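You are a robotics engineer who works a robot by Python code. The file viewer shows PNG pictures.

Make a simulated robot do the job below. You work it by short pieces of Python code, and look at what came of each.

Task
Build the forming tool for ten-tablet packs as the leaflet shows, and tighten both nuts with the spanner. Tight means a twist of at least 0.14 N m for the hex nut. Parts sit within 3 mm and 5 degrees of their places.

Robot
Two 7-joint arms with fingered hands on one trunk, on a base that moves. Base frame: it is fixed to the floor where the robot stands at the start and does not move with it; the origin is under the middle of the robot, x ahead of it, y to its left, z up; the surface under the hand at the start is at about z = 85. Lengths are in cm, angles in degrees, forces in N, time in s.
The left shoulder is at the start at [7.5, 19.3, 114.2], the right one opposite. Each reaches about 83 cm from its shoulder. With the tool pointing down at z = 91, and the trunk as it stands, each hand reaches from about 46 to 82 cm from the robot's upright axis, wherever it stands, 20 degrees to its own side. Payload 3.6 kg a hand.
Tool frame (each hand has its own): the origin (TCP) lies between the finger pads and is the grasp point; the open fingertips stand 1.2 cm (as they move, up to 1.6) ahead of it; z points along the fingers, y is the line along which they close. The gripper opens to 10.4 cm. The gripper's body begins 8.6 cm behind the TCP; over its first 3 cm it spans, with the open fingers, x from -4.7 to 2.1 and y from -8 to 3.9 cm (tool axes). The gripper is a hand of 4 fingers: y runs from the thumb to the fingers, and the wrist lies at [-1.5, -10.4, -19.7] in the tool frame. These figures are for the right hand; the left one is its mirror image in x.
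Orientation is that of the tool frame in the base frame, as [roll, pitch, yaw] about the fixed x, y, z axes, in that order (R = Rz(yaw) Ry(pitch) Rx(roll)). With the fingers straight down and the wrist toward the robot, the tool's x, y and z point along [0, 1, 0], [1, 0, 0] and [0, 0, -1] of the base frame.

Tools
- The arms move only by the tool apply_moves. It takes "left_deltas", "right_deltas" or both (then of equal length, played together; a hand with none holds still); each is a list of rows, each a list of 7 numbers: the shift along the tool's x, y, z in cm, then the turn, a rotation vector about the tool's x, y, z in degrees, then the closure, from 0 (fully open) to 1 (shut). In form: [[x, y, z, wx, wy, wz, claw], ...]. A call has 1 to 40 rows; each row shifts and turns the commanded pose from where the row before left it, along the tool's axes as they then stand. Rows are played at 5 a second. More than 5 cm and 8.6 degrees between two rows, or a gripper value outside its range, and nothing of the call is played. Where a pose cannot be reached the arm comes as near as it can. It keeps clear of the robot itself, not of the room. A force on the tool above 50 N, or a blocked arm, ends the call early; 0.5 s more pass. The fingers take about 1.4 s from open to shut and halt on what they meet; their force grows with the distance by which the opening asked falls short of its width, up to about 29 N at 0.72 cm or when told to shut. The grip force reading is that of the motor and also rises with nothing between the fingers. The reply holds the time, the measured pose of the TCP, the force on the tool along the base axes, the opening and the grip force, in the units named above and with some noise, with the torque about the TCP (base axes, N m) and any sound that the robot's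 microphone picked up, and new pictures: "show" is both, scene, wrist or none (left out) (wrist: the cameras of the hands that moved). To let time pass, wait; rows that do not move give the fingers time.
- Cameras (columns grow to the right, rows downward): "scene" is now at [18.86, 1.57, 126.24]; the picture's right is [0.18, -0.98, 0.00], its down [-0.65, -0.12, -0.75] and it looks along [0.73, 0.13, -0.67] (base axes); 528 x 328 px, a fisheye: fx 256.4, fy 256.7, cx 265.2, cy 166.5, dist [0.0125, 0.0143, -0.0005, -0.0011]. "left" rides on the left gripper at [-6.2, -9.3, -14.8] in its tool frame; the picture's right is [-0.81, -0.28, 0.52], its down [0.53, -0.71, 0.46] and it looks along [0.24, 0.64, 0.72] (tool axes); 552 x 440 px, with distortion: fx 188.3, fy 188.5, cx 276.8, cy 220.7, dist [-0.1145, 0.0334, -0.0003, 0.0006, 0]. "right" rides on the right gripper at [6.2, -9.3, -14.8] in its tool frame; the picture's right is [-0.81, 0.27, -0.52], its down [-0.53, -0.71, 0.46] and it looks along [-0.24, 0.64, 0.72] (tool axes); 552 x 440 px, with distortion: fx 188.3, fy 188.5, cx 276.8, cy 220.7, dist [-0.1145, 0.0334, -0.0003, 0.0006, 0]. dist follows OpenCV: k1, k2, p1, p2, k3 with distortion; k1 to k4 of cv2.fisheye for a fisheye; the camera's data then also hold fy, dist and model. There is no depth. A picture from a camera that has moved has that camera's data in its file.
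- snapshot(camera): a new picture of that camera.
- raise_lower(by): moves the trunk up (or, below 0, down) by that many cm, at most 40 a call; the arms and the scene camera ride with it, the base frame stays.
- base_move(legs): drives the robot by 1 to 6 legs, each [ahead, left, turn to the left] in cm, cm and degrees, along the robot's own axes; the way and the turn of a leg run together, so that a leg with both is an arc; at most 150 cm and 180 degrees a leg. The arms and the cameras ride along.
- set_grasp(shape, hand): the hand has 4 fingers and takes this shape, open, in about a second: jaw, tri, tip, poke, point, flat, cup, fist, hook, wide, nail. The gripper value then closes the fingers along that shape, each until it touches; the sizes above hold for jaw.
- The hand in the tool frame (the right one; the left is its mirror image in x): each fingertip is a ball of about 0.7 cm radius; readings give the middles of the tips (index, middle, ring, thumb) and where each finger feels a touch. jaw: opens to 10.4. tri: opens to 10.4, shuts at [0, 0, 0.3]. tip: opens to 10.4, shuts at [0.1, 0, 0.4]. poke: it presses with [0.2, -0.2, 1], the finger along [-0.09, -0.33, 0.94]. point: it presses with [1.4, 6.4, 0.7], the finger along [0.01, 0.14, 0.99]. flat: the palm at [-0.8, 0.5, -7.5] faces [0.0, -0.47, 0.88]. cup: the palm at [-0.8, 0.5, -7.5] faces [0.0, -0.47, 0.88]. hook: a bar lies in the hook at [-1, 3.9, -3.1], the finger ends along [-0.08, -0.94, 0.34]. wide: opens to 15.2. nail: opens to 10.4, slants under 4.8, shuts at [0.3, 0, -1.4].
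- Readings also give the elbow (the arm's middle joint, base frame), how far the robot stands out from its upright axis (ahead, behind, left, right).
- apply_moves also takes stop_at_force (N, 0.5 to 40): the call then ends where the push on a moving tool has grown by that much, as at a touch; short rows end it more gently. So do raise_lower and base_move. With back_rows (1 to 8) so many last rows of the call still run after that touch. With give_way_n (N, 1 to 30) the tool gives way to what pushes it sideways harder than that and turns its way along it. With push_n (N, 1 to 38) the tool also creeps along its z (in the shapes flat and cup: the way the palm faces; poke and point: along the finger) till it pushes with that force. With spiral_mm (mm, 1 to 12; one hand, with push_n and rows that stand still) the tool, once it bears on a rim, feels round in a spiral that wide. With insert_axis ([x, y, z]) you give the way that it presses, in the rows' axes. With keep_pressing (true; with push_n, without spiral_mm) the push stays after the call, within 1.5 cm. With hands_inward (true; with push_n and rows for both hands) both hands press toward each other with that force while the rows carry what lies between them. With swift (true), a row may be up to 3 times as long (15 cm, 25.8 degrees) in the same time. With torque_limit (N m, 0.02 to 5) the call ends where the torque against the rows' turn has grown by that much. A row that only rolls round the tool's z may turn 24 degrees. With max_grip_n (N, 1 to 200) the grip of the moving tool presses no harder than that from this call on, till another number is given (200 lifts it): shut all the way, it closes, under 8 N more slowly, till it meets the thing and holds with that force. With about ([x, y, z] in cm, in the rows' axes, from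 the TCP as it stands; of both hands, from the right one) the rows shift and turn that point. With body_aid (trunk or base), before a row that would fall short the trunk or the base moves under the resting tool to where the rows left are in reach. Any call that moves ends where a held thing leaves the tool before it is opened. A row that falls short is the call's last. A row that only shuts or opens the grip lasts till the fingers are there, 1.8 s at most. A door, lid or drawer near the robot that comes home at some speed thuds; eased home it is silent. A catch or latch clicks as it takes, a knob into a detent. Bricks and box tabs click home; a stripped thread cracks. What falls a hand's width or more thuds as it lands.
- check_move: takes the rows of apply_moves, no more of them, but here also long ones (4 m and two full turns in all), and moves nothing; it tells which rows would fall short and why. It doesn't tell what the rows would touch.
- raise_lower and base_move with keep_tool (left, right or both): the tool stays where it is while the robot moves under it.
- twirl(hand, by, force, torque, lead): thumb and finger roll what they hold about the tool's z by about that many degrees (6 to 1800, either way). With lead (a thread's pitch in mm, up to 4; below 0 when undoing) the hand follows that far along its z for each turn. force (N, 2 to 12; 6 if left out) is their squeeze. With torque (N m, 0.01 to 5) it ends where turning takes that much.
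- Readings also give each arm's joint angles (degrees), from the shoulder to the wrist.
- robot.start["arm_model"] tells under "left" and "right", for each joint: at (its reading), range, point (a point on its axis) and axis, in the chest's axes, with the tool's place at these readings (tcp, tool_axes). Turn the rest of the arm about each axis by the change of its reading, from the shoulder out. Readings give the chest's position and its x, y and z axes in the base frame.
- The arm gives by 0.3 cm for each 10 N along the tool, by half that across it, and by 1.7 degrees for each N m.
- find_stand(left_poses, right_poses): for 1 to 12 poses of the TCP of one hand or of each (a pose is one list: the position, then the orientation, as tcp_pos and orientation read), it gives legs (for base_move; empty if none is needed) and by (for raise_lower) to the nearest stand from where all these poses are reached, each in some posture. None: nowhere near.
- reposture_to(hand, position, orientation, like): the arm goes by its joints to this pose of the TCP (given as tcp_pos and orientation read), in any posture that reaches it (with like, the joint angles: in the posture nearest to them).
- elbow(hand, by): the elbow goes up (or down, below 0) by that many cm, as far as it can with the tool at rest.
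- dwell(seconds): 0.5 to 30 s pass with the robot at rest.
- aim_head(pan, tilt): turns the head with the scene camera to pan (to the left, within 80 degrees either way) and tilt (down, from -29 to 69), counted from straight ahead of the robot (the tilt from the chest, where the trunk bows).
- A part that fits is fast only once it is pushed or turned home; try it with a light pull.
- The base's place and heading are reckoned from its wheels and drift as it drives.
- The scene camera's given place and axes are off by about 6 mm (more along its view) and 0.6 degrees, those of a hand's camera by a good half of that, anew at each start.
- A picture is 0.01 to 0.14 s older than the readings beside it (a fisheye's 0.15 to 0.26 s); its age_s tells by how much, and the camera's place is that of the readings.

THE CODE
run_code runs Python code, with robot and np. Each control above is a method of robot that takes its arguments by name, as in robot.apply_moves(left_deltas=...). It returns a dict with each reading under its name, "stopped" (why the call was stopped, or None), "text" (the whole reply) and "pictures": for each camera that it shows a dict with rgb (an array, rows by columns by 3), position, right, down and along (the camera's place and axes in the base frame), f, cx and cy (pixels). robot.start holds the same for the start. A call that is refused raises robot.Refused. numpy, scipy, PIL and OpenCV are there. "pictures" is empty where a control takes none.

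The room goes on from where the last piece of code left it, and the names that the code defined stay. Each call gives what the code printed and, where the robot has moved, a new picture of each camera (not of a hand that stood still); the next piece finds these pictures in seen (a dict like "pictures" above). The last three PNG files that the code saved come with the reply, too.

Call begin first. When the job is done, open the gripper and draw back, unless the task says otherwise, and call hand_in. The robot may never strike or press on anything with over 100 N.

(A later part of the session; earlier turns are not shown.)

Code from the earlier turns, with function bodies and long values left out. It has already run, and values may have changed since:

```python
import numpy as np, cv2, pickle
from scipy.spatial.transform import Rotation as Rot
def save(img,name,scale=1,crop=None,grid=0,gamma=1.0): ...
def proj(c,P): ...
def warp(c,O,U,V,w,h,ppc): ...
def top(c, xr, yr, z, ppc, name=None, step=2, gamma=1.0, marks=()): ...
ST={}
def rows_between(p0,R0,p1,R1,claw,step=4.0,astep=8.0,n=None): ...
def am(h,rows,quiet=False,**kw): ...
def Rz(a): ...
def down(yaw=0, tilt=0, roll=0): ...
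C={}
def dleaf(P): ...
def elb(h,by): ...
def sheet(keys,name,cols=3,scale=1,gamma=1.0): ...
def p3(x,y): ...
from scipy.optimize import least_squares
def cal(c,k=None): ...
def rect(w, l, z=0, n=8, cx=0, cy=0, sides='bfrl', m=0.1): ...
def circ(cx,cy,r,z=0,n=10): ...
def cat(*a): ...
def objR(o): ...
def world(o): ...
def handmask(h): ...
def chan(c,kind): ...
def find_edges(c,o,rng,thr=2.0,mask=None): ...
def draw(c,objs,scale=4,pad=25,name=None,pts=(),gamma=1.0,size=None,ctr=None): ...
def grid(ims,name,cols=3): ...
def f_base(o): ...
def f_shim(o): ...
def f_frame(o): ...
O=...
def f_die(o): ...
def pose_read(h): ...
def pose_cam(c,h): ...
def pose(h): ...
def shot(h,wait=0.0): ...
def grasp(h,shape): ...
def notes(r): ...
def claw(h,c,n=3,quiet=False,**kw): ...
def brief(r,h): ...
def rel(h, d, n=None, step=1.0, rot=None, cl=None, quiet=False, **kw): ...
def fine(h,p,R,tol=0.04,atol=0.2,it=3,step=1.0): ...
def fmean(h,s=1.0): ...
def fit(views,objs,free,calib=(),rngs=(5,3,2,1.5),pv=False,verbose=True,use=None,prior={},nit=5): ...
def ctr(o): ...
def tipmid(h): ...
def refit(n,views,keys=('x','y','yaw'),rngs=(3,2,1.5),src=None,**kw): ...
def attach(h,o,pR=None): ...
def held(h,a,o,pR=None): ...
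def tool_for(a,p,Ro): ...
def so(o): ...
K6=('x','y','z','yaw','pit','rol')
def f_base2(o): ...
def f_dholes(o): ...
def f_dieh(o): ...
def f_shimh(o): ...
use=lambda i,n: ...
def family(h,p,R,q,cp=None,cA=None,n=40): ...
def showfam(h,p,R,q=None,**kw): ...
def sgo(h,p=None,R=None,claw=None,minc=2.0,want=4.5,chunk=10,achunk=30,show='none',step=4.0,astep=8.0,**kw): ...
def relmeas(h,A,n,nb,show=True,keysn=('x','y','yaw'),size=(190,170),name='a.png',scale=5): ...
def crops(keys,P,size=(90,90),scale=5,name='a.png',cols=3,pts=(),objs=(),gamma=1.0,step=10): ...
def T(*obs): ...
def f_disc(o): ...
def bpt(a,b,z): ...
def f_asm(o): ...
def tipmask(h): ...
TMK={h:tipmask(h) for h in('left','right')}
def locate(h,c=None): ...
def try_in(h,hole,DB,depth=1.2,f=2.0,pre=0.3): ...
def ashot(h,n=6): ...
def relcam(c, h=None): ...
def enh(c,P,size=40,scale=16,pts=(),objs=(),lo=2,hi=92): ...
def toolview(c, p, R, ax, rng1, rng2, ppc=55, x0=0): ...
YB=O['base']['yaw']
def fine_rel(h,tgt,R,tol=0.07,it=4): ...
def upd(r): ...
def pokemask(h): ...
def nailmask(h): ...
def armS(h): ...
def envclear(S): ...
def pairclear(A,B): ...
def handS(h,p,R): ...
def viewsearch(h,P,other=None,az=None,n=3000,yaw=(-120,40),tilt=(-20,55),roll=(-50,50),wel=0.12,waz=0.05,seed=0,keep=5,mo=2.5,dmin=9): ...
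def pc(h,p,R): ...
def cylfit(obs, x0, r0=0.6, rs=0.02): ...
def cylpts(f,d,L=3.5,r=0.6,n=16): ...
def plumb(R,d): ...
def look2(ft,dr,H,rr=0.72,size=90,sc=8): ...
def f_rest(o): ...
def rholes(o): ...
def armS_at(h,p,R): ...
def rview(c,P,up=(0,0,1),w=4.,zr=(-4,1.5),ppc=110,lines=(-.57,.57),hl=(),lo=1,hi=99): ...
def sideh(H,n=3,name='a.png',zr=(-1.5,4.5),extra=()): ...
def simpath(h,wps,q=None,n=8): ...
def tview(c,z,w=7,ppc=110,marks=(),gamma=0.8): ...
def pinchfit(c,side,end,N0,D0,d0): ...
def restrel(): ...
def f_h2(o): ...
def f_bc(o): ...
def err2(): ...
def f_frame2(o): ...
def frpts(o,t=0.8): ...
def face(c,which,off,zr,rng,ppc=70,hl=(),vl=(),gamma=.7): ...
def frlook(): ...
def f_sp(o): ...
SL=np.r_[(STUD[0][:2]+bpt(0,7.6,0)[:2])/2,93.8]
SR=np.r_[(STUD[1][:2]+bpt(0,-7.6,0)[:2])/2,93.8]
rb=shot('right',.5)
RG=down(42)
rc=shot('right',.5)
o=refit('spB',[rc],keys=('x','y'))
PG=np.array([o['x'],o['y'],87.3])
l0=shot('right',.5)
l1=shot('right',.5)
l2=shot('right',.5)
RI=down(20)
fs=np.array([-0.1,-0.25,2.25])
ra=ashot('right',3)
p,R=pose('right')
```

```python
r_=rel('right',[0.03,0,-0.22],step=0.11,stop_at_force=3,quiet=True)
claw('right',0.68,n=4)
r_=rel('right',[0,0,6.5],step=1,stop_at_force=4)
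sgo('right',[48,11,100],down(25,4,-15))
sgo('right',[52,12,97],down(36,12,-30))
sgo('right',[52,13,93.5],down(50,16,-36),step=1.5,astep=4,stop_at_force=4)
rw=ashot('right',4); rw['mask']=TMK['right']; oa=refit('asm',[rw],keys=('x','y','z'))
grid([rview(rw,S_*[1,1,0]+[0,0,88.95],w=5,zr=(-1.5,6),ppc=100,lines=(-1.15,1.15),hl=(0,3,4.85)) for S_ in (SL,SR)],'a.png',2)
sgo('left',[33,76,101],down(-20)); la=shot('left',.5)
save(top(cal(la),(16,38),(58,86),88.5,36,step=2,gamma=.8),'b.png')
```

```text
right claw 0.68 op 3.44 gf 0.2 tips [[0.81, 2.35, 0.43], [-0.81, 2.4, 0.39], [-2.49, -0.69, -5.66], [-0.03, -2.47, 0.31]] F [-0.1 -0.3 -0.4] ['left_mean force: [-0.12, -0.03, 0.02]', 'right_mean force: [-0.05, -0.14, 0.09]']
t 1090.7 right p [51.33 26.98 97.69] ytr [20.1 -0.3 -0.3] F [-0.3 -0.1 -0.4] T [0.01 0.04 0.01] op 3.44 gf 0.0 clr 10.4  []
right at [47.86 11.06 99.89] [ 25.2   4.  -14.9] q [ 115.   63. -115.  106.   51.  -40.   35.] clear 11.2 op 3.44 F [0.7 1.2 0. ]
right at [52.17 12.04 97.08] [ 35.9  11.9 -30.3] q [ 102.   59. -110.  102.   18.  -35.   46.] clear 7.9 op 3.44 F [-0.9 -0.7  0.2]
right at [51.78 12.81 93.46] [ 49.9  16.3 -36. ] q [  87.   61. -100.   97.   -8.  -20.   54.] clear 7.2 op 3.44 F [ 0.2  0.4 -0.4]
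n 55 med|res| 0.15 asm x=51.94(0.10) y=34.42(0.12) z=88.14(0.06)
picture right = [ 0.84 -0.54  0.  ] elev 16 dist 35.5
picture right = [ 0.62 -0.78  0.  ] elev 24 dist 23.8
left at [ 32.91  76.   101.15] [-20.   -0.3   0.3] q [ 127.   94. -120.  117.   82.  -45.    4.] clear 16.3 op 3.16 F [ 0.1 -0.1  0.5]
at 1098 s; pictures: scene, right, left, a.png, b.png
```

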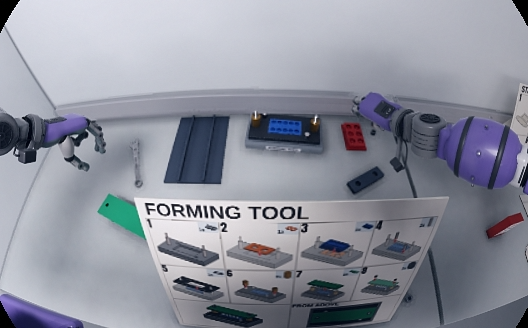

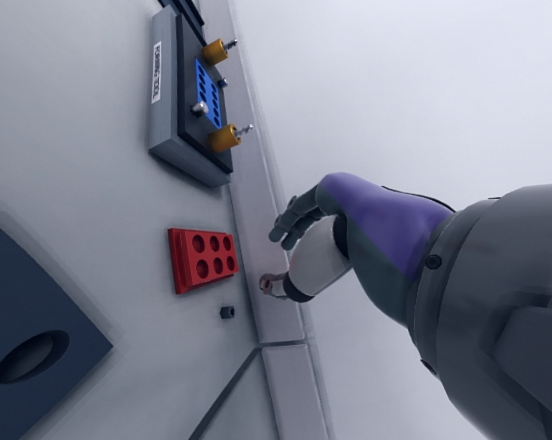

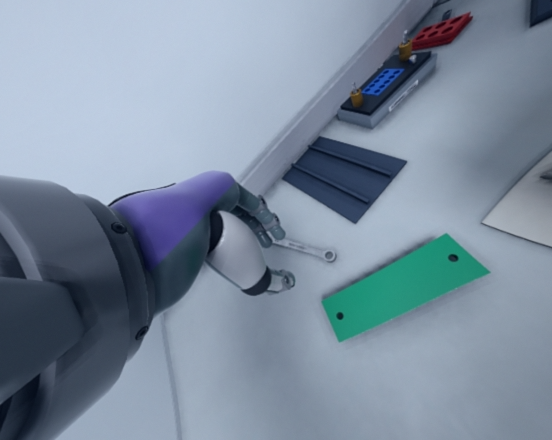

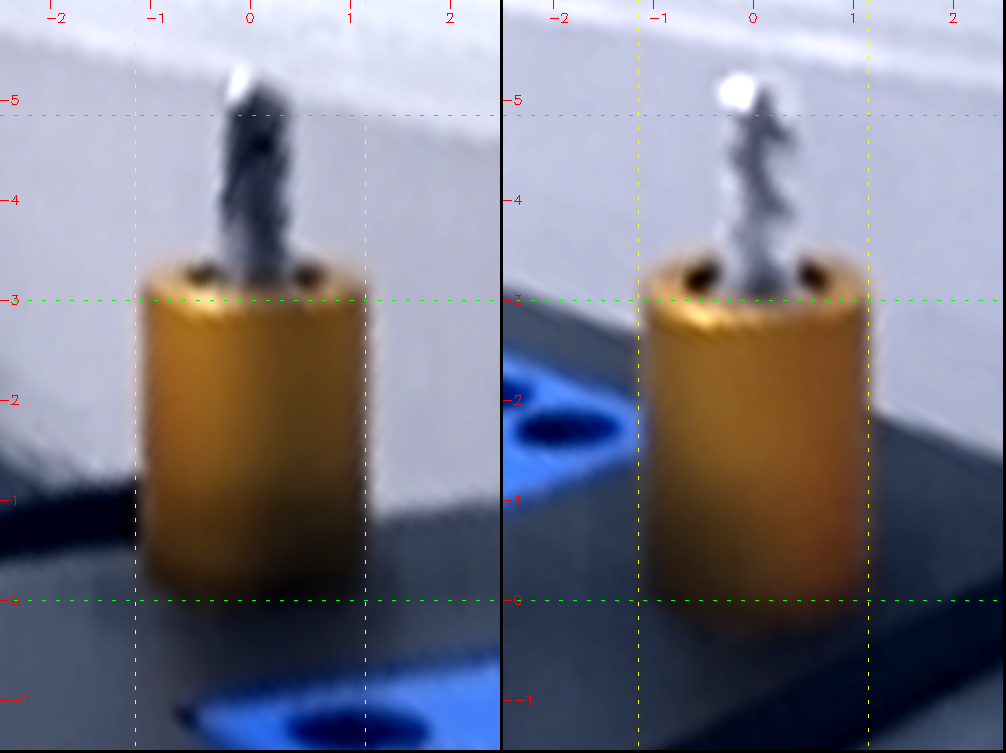

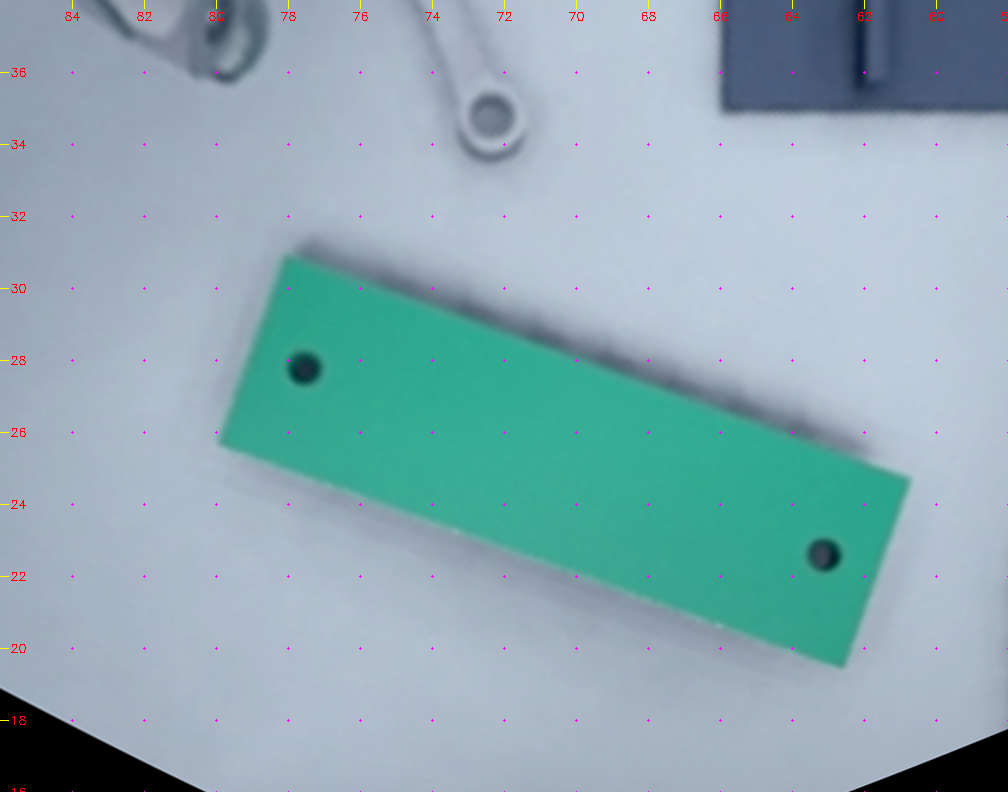

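```python
def f_gp(o): return cat((circ(0,o['sy'],o['sr']),1),(circ(0,-o['sy'],o['sr']),1),(rect(o['W'],o['L'],sides='brl',n=14,m=0.05),-1))
O['gp']=dict(fn=f_gp,ch='green',x=25.2,y=70.35,z=88.6,yaw=-19.8,W=5.55,L=18.3,sy=7.6,sr=.46)
claw('left',0.28,n=4)
sgo('left',[38,72,93],down(-20,20,0)); lb=shot('left',.5)
sgo('left',[27,76,95],down(-20)); lc=shot('left',.5)
O['gp']=refit('gp',[la,lb,lc],keys=('x','y','z','yaw','W','L','sr'),rngs=(4,2,1.5))
o=O['gp']; grid([draw(c,[o],scale=3,size=(300,220),gamma=.8) for c in (lb,lc)],'a.png',2)
rg=[C[k] for k in C if C[k].get('cam')=='right']; print(len(rg))
```

```text
left claw 0.28 op 7.83 gf 0.1 tips [[-0.93, 4.42, 0.45], [0.85, 4.47, 0.42], [2.44, -0.76, -5.63], [0.04, -4.5, 0.26]] F [-1.   0.2  0.1] ['left_mean force: [0.18, -0.03, -0.21]', 'right_mean force: [-0.08, 0.05, 0.02]']
left at [37.95 72.06 92.83] [-20.2  19.9  -0.2] q [  89.   84. -108.  110.   -7.   -8.   87.] clear 13.5 op 7.84 F [ 0.4  0.3 -0.1]
left at [27.1  75.68 95.19] [-20.   -0.2  -0. ] q [ 109.  102. -116.  123.   72.  -34.    6.] clear 15.4 op 7.84 F [-0.2  0.   0.4]
n 106 med|res| 0.38 gp x=25.10(0.01) y=70.30(0.01) z=88.66(0.02) yaw=-19.53(0.05) W=5.60(0.03) L=18.33(0.03) sr=0.42(0.01)
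24
at 1104 s; pictures: scene, left, a.png
```

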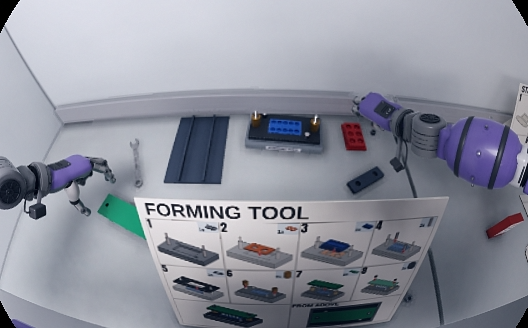

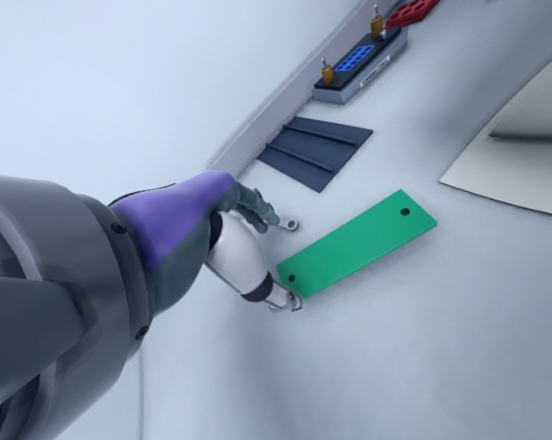

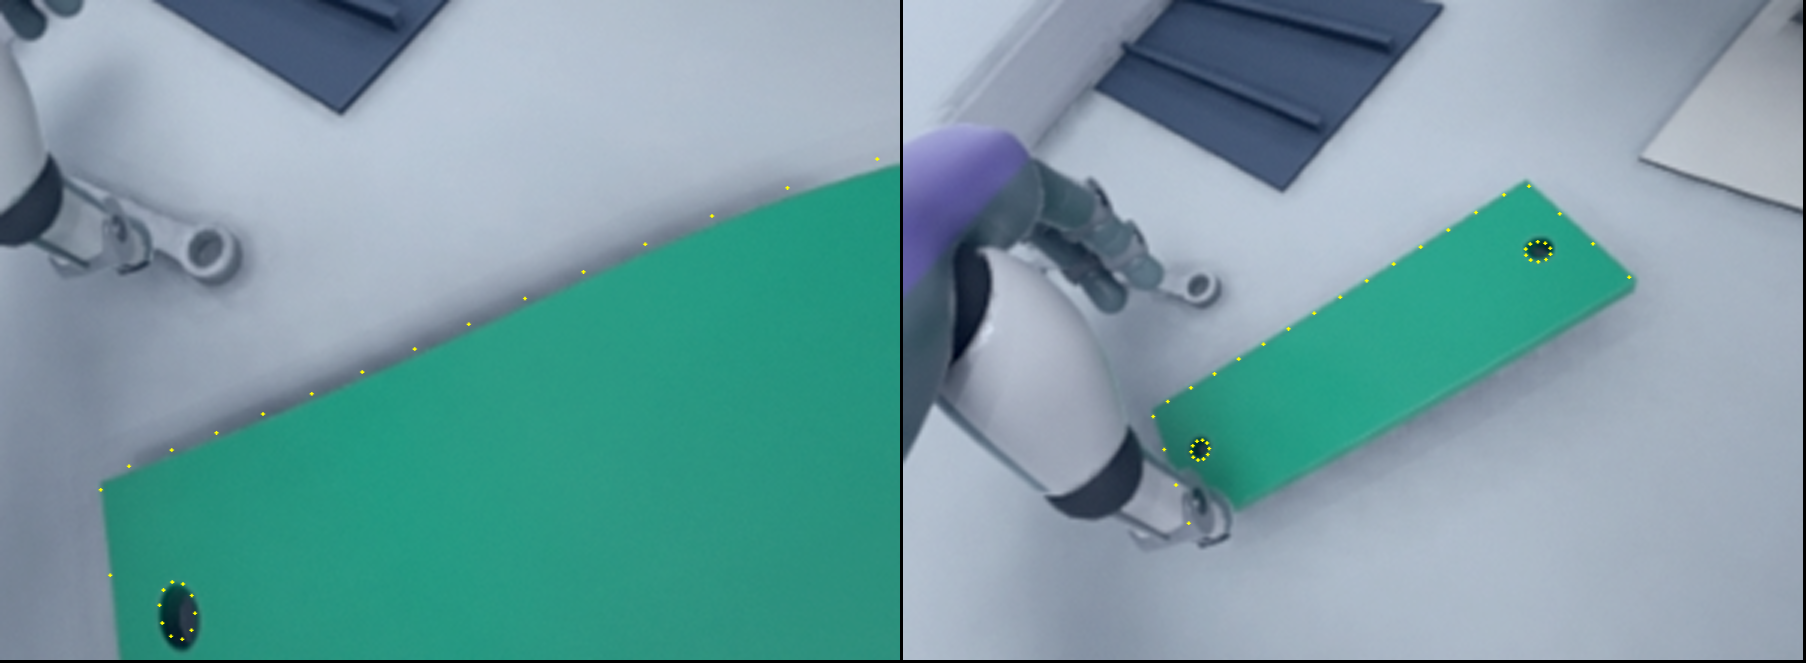

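```python
o=refit('gp',[lc],keys=('x','y','yaw'),src=dict(O['gp'],z=88.6)); RG=down(o['yaw']); PG=np.array([o['x'],o['y'],88.5])
sgo('left',PG+[0,0,3],RG,step=1.5)
ld=shot('left',.5); o=refit('gp',[ld],keys=('x','y','z','yaw'),src=o); PG=np.array([o['x'],o['y'],o['z']-0.12])
sgo('left',PG,RG,step=0.6,stop_at_force=3)
ld=ashot('left',3); o=refit('gp',[ld],keys=('x','y','z','yaw'),src=o); print('in tool',attach('left',o,ld['tcp'])['t'])
Ro=objR(o); img=warp(cal(ld),ctr(o)+Ro@[-2.8,0,0.6],-Ro[:,1],[0,0,-1],10.5,2.4,150); img=np.ascontiguousarray(img)
for z in (0,0.8): cv2.line(img,(0,int((0.6+z)*150)),(60,int((0.6+z)*150)),(255,0,0),1)
grid([img,draw(ld,[o],scale=4,size=(300,180),gamma=.8)],'a.png',1)
```

```text
n 39 med|res| 0.09 gp x=25.15(0.01) y=70.17(0.01) yaw=-19.55(0.08)
left at [25.14 70.32 91.35] [-19.4   0.2   0.2] q [ 107.   97. -126.  131.   41.  -30.   37.] clear 9.9 op 7.84 F [-0.4 -0.8  0.7]
n 25 med|res| 0.06 gp x=25.09(0.03) y=70.29(0.02) z=88.66(0.03) yaw=-19.62(0.18)
left at [25.17 70.21 88.7 ] [-19.4  -0.1   0. ] q [ 105.   93. -129.  127.   32.  -27.   45.] clear 9.8 op 7.84 F [0.2 0.5 0.4]
n 29 med|res| 0.1 gp x=25.18(0.02) y=70.17(0.01) z=88.70(0.02) yaw=-19.64(0.11)
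in tool [-0.04  0.03  0.  ]
at 1108 s; pictures: scene, left, a.png
```

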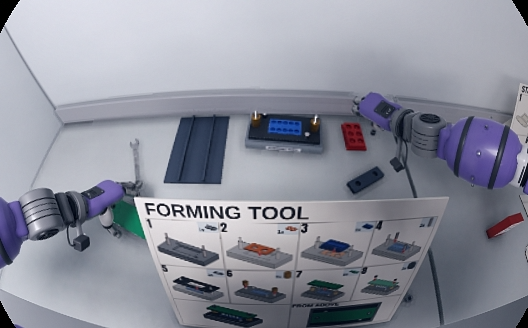

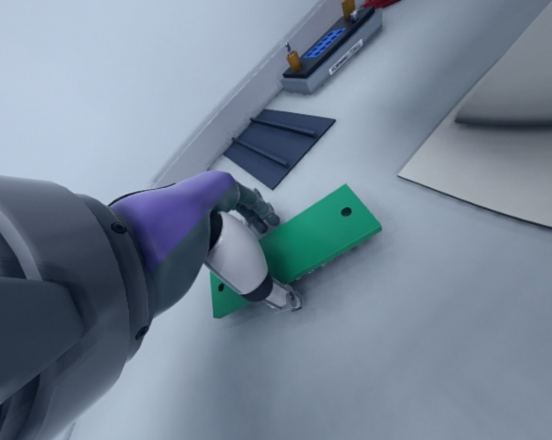

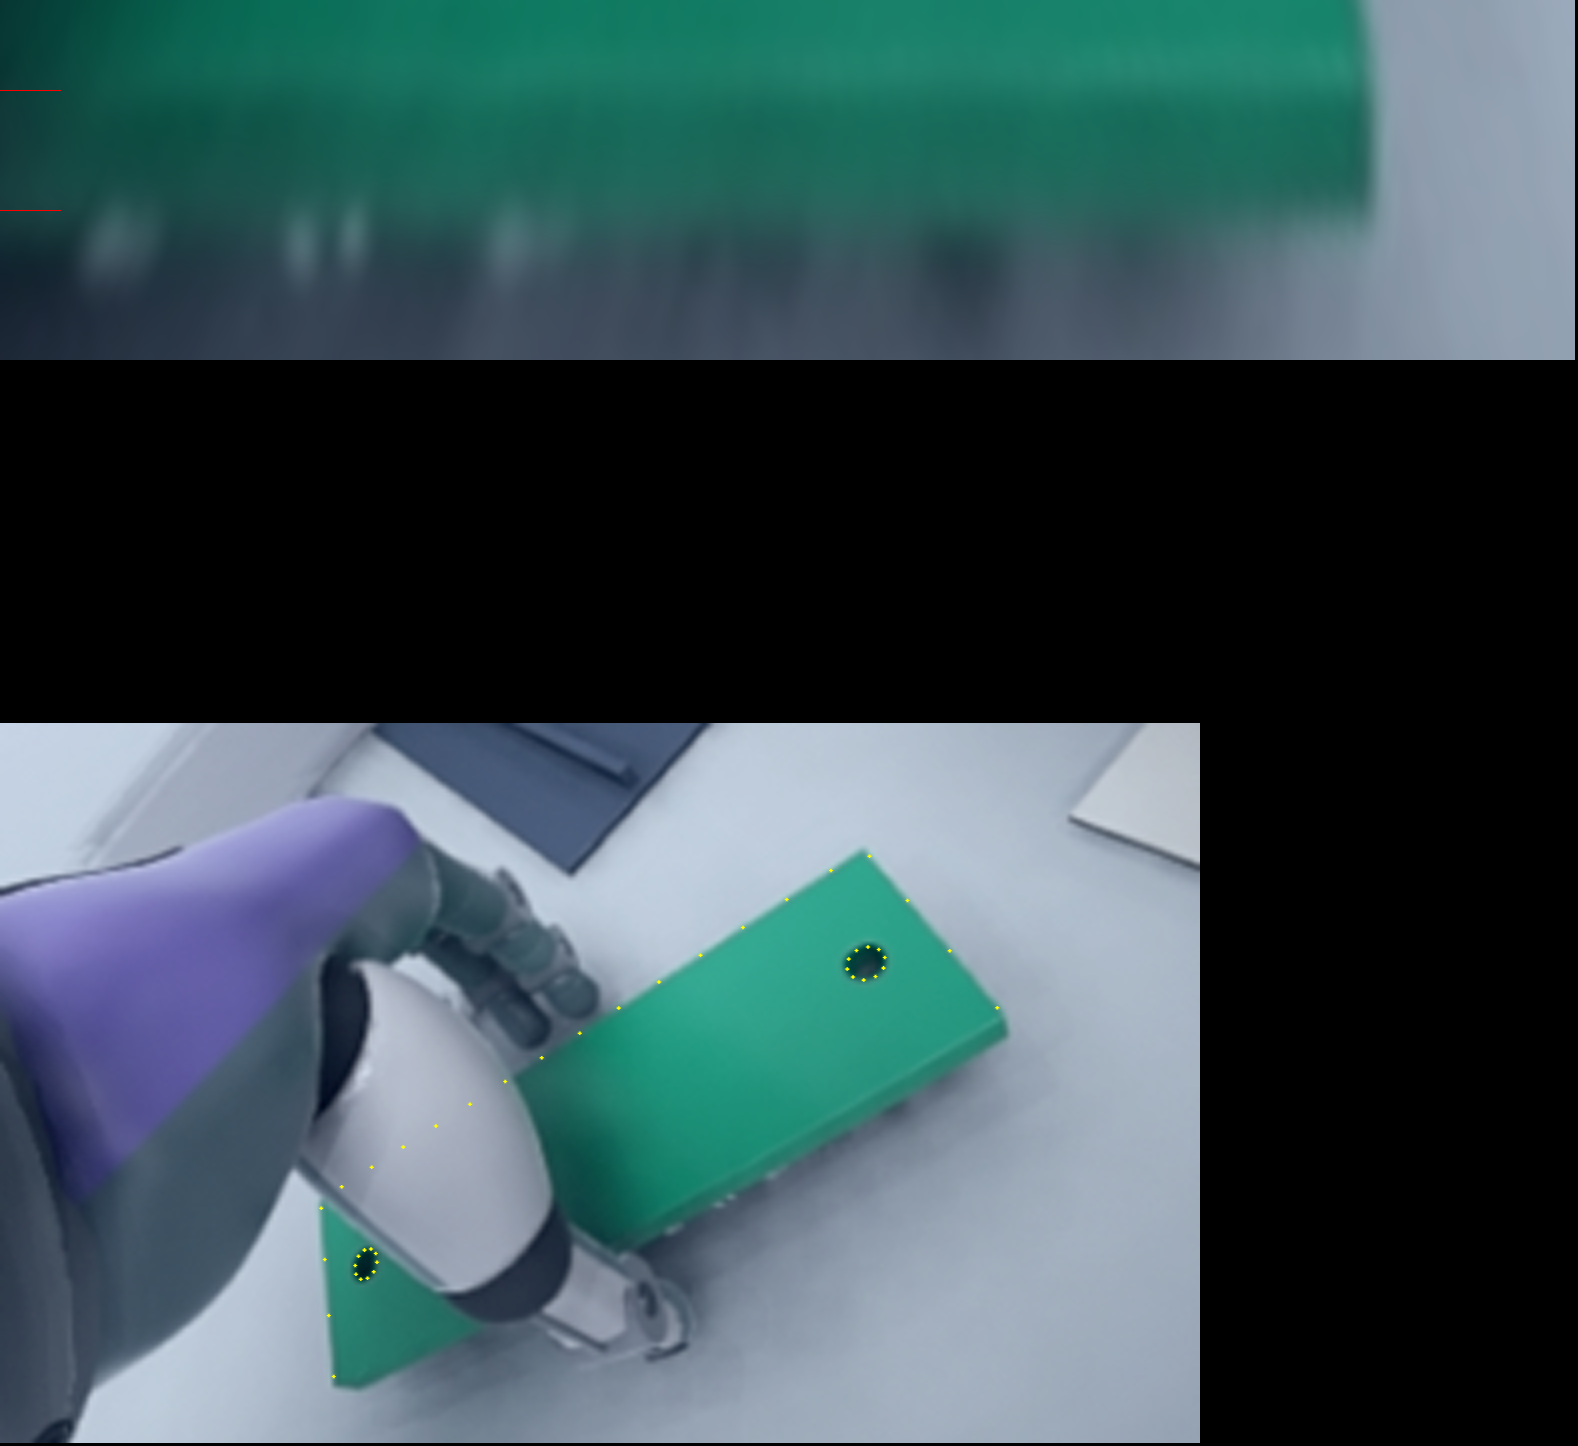

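```python
rel('left',[0,0,-0.17],n=2,quiet=True)
f0=fmean('left')[0]
claw('left',1.0,n=8,max_grip_n=14)
r_=rel('left',[0,0,2.0],step=0.4)
print('weight',fmean('left')[0]-f0,ST['left_fingertips'])
ld=ashot('left',3); og=refit('gp',[ld],keys=K6,src=dict(o,z=o['z']+2),prior={('gp','pit'):(0,0.3),('gp','rol'):(0,0.3)})
AG=attach('left',og,ld['tcp']); print(AG['t'])
sgo('left',[27,71,99],None,step=2)
sgo('left',[46,62,100],down(-8),step=2.5,astep=4)
pF,RF=tool_for(AG,bpt(0,0,99.5),Rz(YB))
sgo('left',pF,RF,step=2,astep=3,stop_at_force=5)
pF,RF=tool_for(AG,bpt(0,0,95.8),Rz(YB))
sgo('left',pF,RF,step=0.8,stop_at_force=3)
def gplook(zr=(-5,1.2)):
    upd(robot.dwell(seconds=.5)); le=ashot('left',3); rw=ashot('right',3); oh=held('left',AG,og,le['tcp']); print(so(oh)); zt=round(oh['z'],2)
    a=face(rw,'front',2.8,(zt+zr[0],zt+zr[1]),(-11,11),ppc=70,hl=(zt,zt-.9),vl=(-9.17,9.17)); b=face(rw,'right',9.17,(zt+zr[0],zt+zr[1]),(-7,7),ppc=70,hl=(zt,zt-.9),vl=(-2.8,2.8))
    grid([a,b],'a.png',1); return le,rw,oh
le,rw,oh=gplook()
```

```text
left claw 1.0 op 5.02 gf 13.9 tips [[-0.78, 3.21, 0.44], [0.93, 3.27, 0.48], [2.54, -0.49, -6.47], [0.05, -3.3, 0.26]] F [-0.6 -1.1 -0.9] ['left_mean force: [-0.13, -0.09, 0.19]', 'left_touch: [[-0.91, 2.79, 0.38], [0.93, 2.83, 0.35], -, [0.01, -2.85, 0.32]]', 'right_mean force: [0.08, -0.08, -0.04]']
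t 1114.0 left p [25.08 70.28 90.52] ytr [-19.4  -0.2  -0. ] F [-1.  -0.4 -2.5] T [-0.03 -0.01 -0.02] op 5.01 gf 14.1 clr 9.8  ['left_touch: [[-0.87, 2.89, 0.36], [0.83, 2.73, 0.4], -, [0.04, -2.87, 0.26]]']
weight [ 0.25  0.51 -2.1 ] [[-0.88, 3.25, 0.48], [0.93, 3.27, 0.48], [2.54, -0.49, -6.47], [0.05, -3.3, 0.26]]
n 31 med|res| 0.11 gp x=24.98(0.02) y=70.27(0.02) z=90.80(0.03) yaw=-19.04(0.18) pit=0.10(0.25) rol=0.03(0.23)
[-0.04 -0.09 -0.32]
left at [27.   71.05 99.02] [-19.5  -0.2   0.1] q [ 108.  100. -109.  133.   65.  -42.   21.] clear 11.1 op 5.01 F [ 0.6  0.6 -2.7]
left at [ 45.81  62.1  100.2 ] [-8.1  0.  -0.1] q [ 107.   59. -102.  106.   58.  -51.   51.] clear 14.7 op 5.02 F [-0.5  1.2 -2.2]
left at [52.13 34.26 99.2 ] [-5.7 -0.2 -0.5] q [103.  11. -98.  76.  53. -64.  70.] clear 7.7 op 4.96 F [-0.5  0.3 -2.5]
left at [51.8  34.52 95.61] [-5.6  0.  -0.1] q [ 100.   11. -101.   75.   50.  -61.   73.] clear 6.3 op 4.96 F [ 0.9  0.1 -3.6]
x=51.70 y=34.50 z=95.93 yaw=-5.23 pit=-0.14 rol=-0.07
at 1135 s; pictures: scene, left, a.png
```

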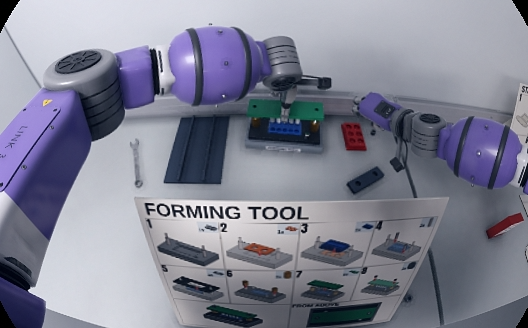

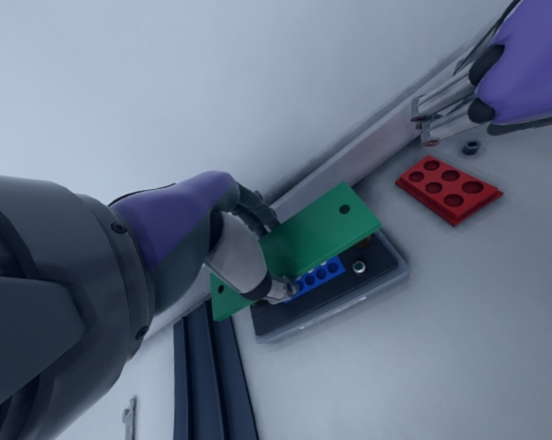

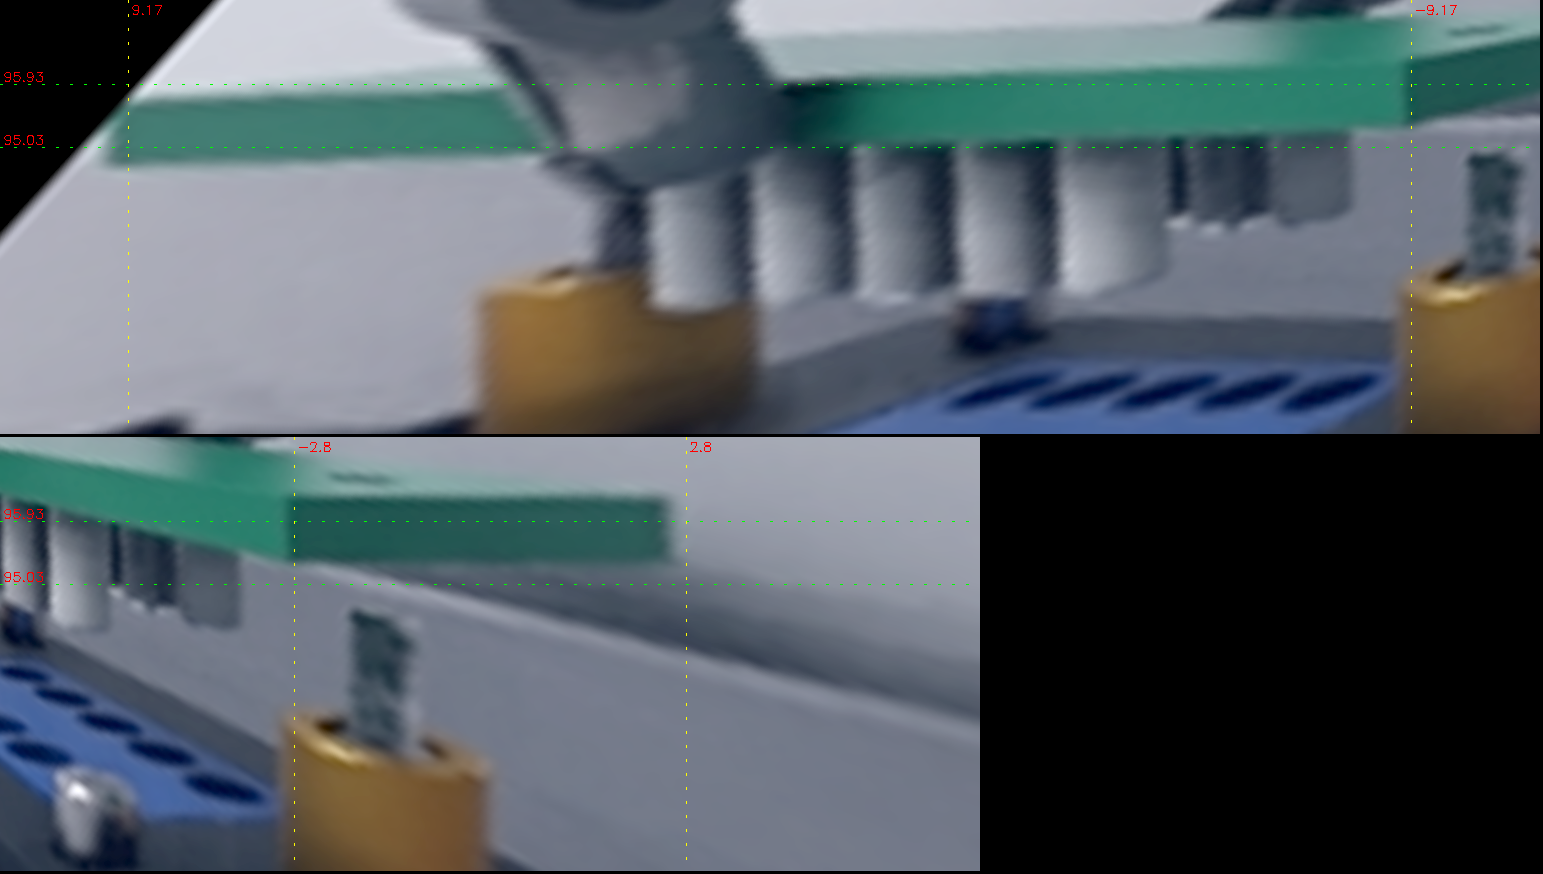

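```python
src='''
def seg(p0,p1,N,n=8,pol=0):
    p0,p1=np.array(p0,float),np.array(p1,float); t=np.linspace(0,1,n)[:,None]; d=(p1-p0)/np.linalg.norm(p1-p0)
    return p0+t*(p1-p0),np.tile(N,(n,1)).astype(float),np.tile(d,(n,1)),np.full(n,pol)
def cseg(cx,cy,r,z,n=10,pol=1,a0=0,a1=360):
    t=np.radians(np.linspace(a0,a1,n,endpoint=a1-a0<360)); N=np.c_[np.cos(t),np.sin(t),0*t]; return np.array([cx,cy,z])+r*N,N,np.c_[-N[:,1],N[:,0],0*t],np.full(n,pol)
def mk(segs,ch='gray'):
    P,N,Tn,pol=[np.concatenate([s[i] for s in segs]) for i in range(4)]
    return dict(fn=lambda o:(P,N,pol),tan=lambda o:Tn@objR(o).T,ch=ch)
def jfit(items,pose0,keys,rngs=(3,2,1.5),prior={},cs=0.15,verbose=True):
    # items: list of (view, model of the moving thing, models of the assembly); each view gets a free shift
    o=dict(pose0); x=np.r_[[o[k] for k in keys],np.zeros(3*len(items))]; nk=len(keys); A={k:O['asm'][k] for k in('x','y','z','yaw')}
    def objs(x):
        oo=dict(o,**dict(zip(keys,x[:nk]))); oo={k:oo.get(k,0.) for k in K6}
        for i,(c,m,am_) in enumerate(items):
            cc=dict(cal(c)); cc['position']=cc['position']+x[nk+3*i:nk+3*i+3]
            if m is not None: yield cc,dict(m,**oo)
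            for a in am_: yield cc,dict(a,**A)
    for rng in rngs:
        E=[find_edges(c,m,rng) for c,m in objs(x)]
        def res(x,raw=False):
            r=[((proj(c,world(m)[0][e[:,0].astype(int)])-e[:,1:3])*e[:,3:5]).sum(1) for (c,m),e in zip(objs(x),E)]
            if raw: return r
            r=np.concatenate(r); fs=0.2+0.1*rng
            return np.r_[np.sign(r)*fs*np.sqrt(np.log1p((r/fs)**2)),x[nk:]/cs*0.3,[(x[keys.index(k)]-m)/s*0.3 for k,(m,s) in prior.items()]]
        s=least_squares(res,x); x=s.x
    sd=0.3*np.sqrt(np.diag(np.linalg.inv(s.jac.T@s.jac))); oo=dict(o,**dict(zip(keys,x[:nk])))
    if verbose: print(' '.join('%s=%.2f(%.2f)'%(k,v,d) for k,v,d in zip(keys,x,sd)),'shifts',x[nk:].round(2),[(len(r),float(np.median(np.abs(r)).round(2))) for r in res(x,True) if len(r)])
    return oo,list(objs(x)),x[nk:].reshape(-1,3)
'''
open('lib14.py','w').write(src); exec(src)
w_,l_,t_=2.8,9.17,0.9
GPR=mk([seg([-w_,-8.8,-t_],[-w_,-5,-t_],[0,0,-1],6,-1),seg([-w_,4.5,-t_],[-w_,8.5,-t_],[0,0,-1],6,-1),seg([-2.4,-l_,-t_],[2.4,-l_,-t_],[0,0,-1],6,-1),seg([w_,-l_,-.75],[w_,-l_,-.2],[1,-1,0],4,-1),seg([-w_,l_,-.75],[-w_,l_,-.2],[-1,1,0],4,-1)],'green')
GPR2=mk([seg([-w_,-l_,-.75],[-w_,-l_,-.2],[-1,1,0],4,1),seg([-2.4,-l_,0],[2.4,-l_,0],[0,0,1],6,1),seg([-w_,-8.8,0],[-w_,-2,0],[0,0,1],6,1)],'gray')
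GPL=mk([cseg(0,-7.6,.45,0,12),cseg(0,7.6,.45,0,10),seg([w_,-8.8,0],[w_,-2.5,0],[1,0,0],8,-1),seg([-2.4,-l_,0],[2.4,-l_,0],[0,-1,0],8,-1),seg([-2.4,l_,0],[0.5,l_,0],[0,1,0],5,-1),seg([-w_,-8.8,-t_],[-w_,-2.5,-t_],[-1,0,0],8,-1),seg([-w_,6,-t_],[-w_,8.8,-t_],[-1,0,0],4,-1)],'green')
FRL=mk([seg([-4.4,-8.8,.05],[-4.4,8.8,.05],[-1,0,0],16,1),seg([-4.0,-9.18,.97],[-1.5,-9.18,.97],[0,-1,0],6,1),seg([-4.0,9.18,.97],[-1.5,9.18,.97],[0,1,0],6,1)])
CAV=mk([cseg(-1.36,b*1.56,.64,.94,8) for b in(-2,-1,0)])
ASR=[dict(fn=O['asm']['fn'],**{k:O['asm'][k] for k in('pw','pl','dx','dy','dr')})]
def spsil(c):
    out=[]
    for b in(7.6,-7.6):
        d=Rz(YB).T@(bpt(0,b,90)-cal(c)['position']); n=np.array([-d[1],d[0],0])/np.hypot(d[0],d[1])
        for s in(1,-1): out.append(seg([0,b,1.6]+s*1.13*n,[0,b,3.5]+s*1.13*n,s*n,5,-1))
    return mk(out,'orange')
def gpfit(le,rw,o,keys=K6):
    rw['mask']=TMK['right']; le['mask']=TMK['left']
    return jfit([(le,GPL,[FRL,CAV]),(rw,GPR,[spsil(rw),FRL])],o,list(keys))
p,R=pose('left'); R1=Rot.from_rotvec(1.9*Rz(YB)[:,0],degrees=True).as_matrix()@R
r_=am('left',rows_between(p,R,p+[0,-0.15,-0.5],R1,1.0,0.25,1.0),quiet=True,stop_at_force=3)
le,rw,oh=gplook()
og2,ob,shf=gpfit(le,rw,dict(oh,rol=0,pit=0))
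grid([draw(ob[0][0],[m for c,m in ob[:3]],scale=4,size=(230,190),gamma=.7),draw(ob[3][0],[m for c,m in ob[3:]],scale=4,size=(190,190),gamma=.7)],'b.png',2)
```

```text
x=51.76 y=34.23 z=95.32 yaw=-5.19 pit=-0.49 rol=2.00
x=51.79(0.02) y=34.27(0.01) z=95.26(0.02) yaw=-4.95(0.09) pit=0.43(0.26) rol=0.39(0.08) shifts [ 0.06  0.01 -0.09 -0.09 -0.01 -0.04] [(48, 0.13), (28, 0.09), (24, 0.66), (22, 0.14), (18, 0.2), (17, 0.21)]
at 1136 s; pictures: scene, left, a.png, b.png
```

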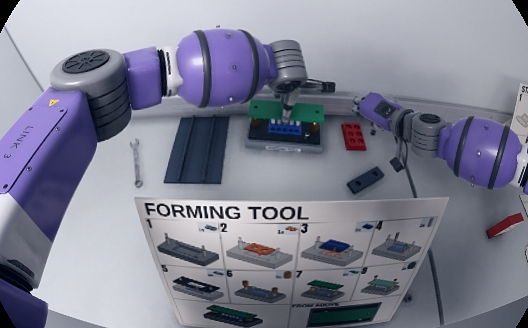

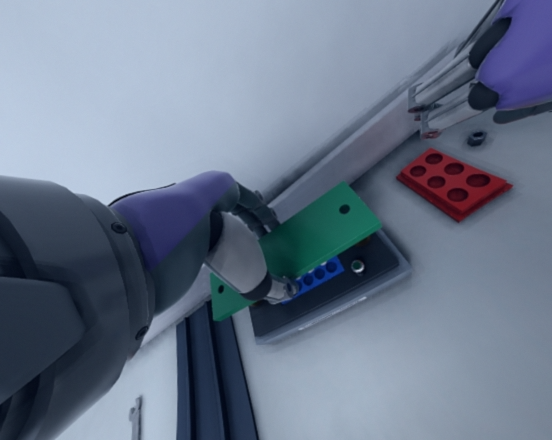

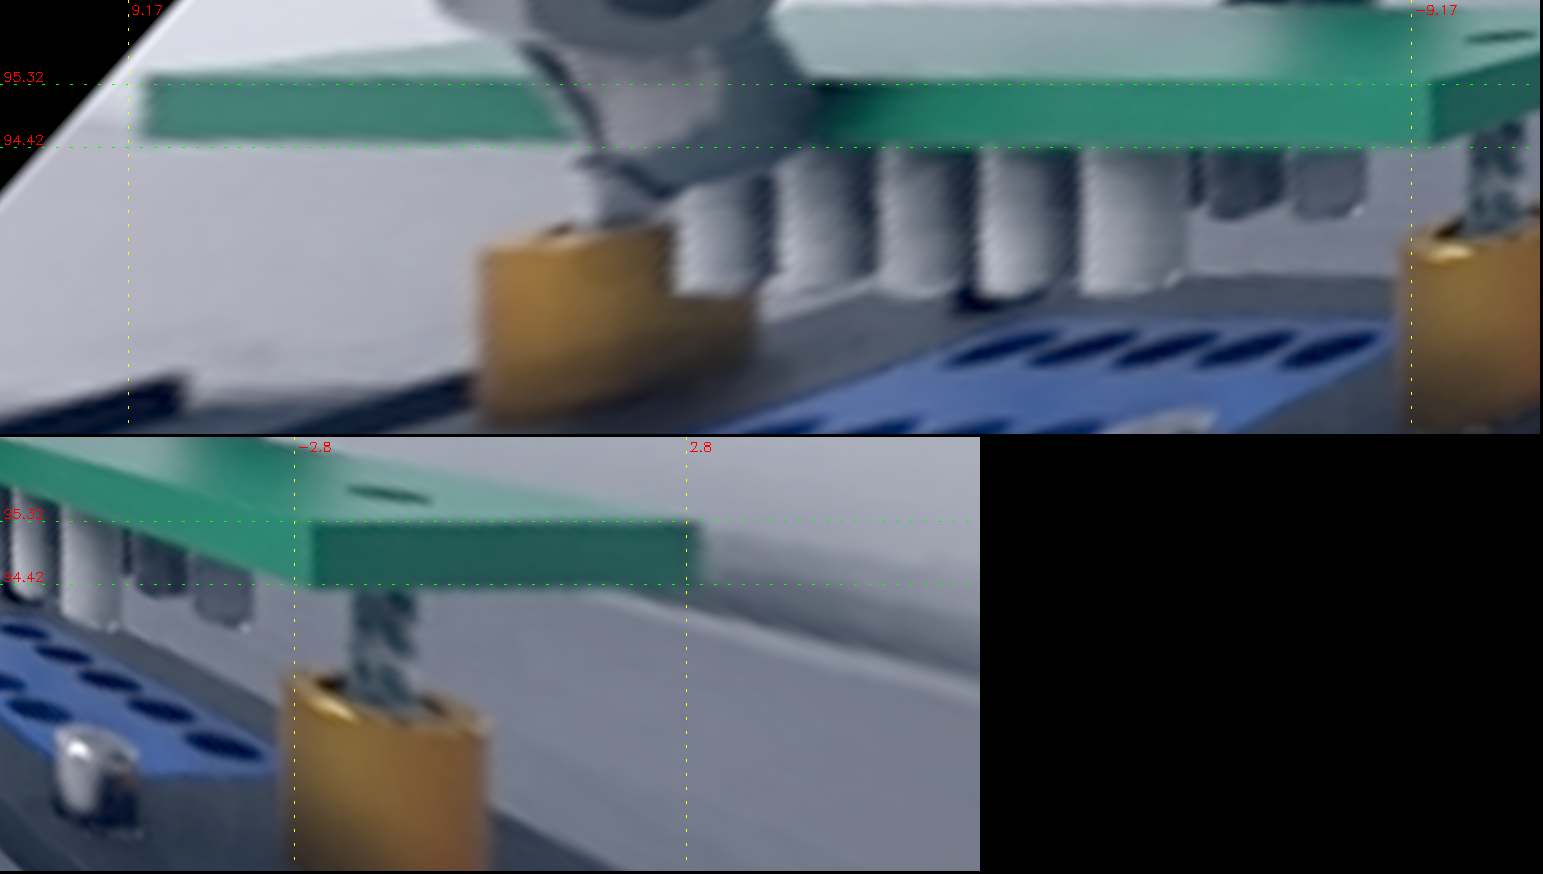

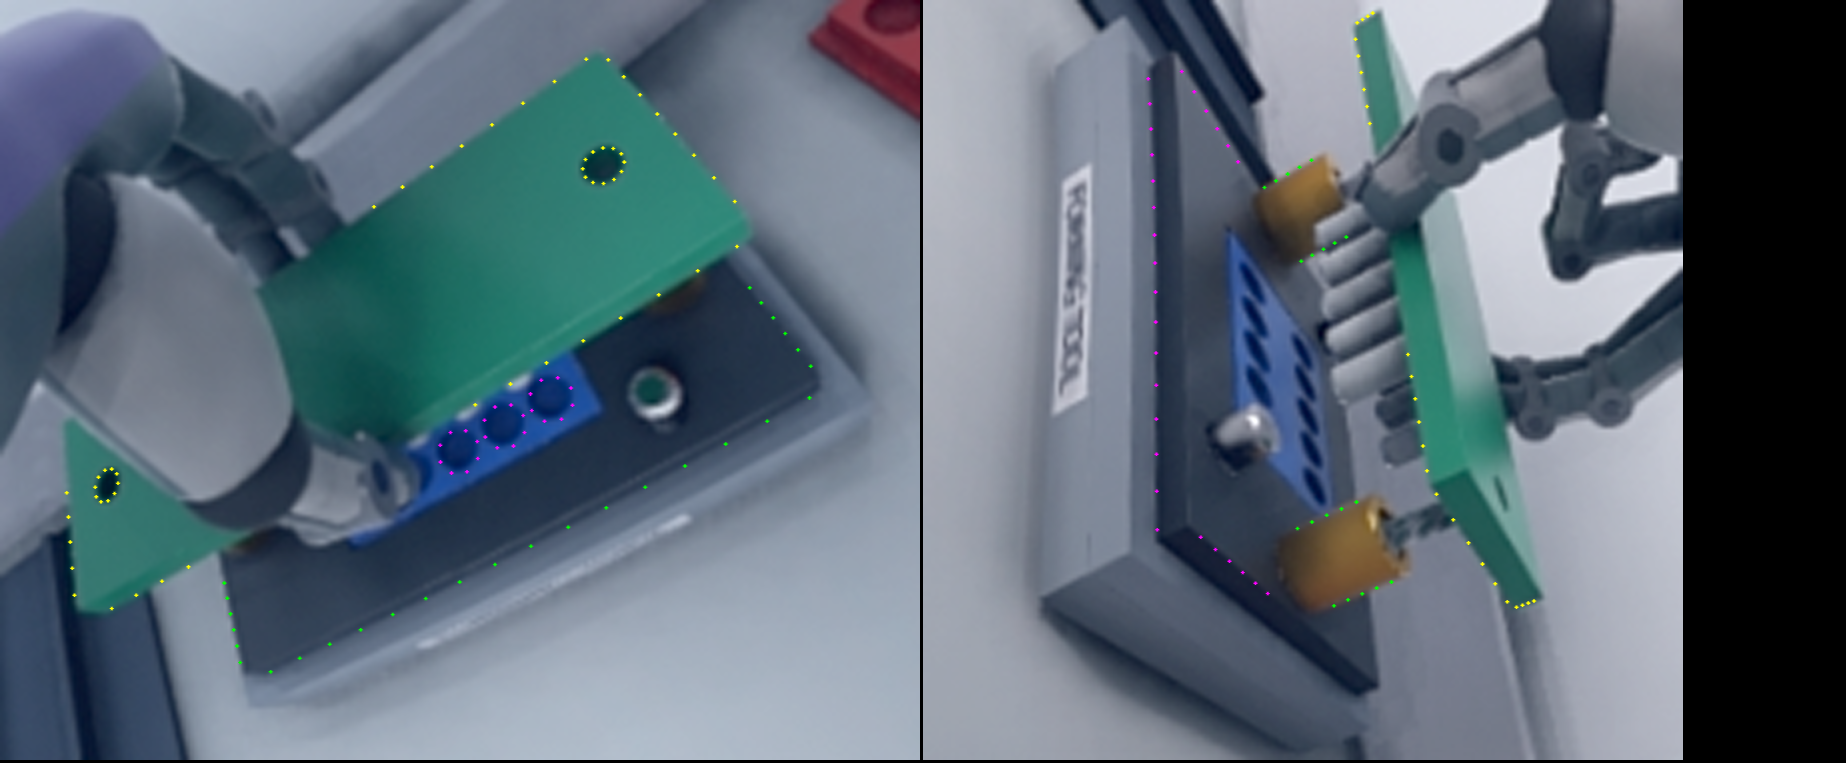

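```python
rel('left',[-0.02,0.03,-0.2],n=2,rot=[0,0,-0.4],quiet=True)
upd(robot.dwell(seconds=.5)); le=ashot('left',3); rw=ashot('right',3); og2,ob,shf=gpfit(le,rw,dict(og2,z=og2['z']-0.2,yaw=-5.3))
e=ctr(O['asm'])-ctr(og2); e[2]=0
f0=fmean('left')[0]
if np.linalg.norm(e)>0.05: rel('left',e,n=1,quiet=True)
z0=pose('left')[0][2]
r_=rel('left',[0,0,-1.2],step=0.08,stop_at_force=2.5)
dz=pose('left')[0][2]-z0; print(dz,fmean('left'),f0)
le,rw,oh=gplook()
og3,ob,shf=gpfit(le,rw,dict(og2,z=og2['z']+dz))
save(top(cal(le),(47,57),(23,45),og3['z'],60,step=2,gamma=.7),'b.png')
```

```text
x=51.82(0.01) y=34.39(0.01) z=95.07(0.02) yaw=-5.89(0.08) pit=0.43(0.27) rol=0.74(0.08) shifts [ 0.05 -0.09 -0.15 -0.1  -0.02 -0.02] [(48, 0.08), (28, 0.09), (24, 0.72), (24, 0.14), (17, 0.19), (17, 0.21)]
t 1142.6 left p [51.75 34.39 93.78] ytr [-6.2  0.3  2. ] F [-0.7 -0.  -2.4] T [-0.    0.01  0.01] op 4.92 gf 14.1 clr 5.3  ['left_touch: [[-0.81, 2.72, 0.4], [0.89, 2.81, 0.36], -, [0.05, -2.77, 0.28]]']
-1.1193055355462178 (array([ 0.  ,  0.32, -2.2 ]), array([ 0.01, -0.02,  0.  ])) [-0.44  0.06 -2.5 ]
x=51.66 y=34.35 z=94.11 yaw=-5.82 pit=-0.45 rol=2.04
x=51.73(0.01) y=34.35(0.01) z=93.92(0.02) yaw=-5.57(0.07) pit=-0.24(0.27) rol=1.87(0.09) shifts [ 0.09 -0.01 -0.17 -0.09 -0.01 -0.03] [(49, 0.16), (28, 0.1), (22, 0.87), (26, 0.1), (15, 0.22), (17, 0.19)]
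at 1144 s; pictures: scene, left, a.png, b.png
```

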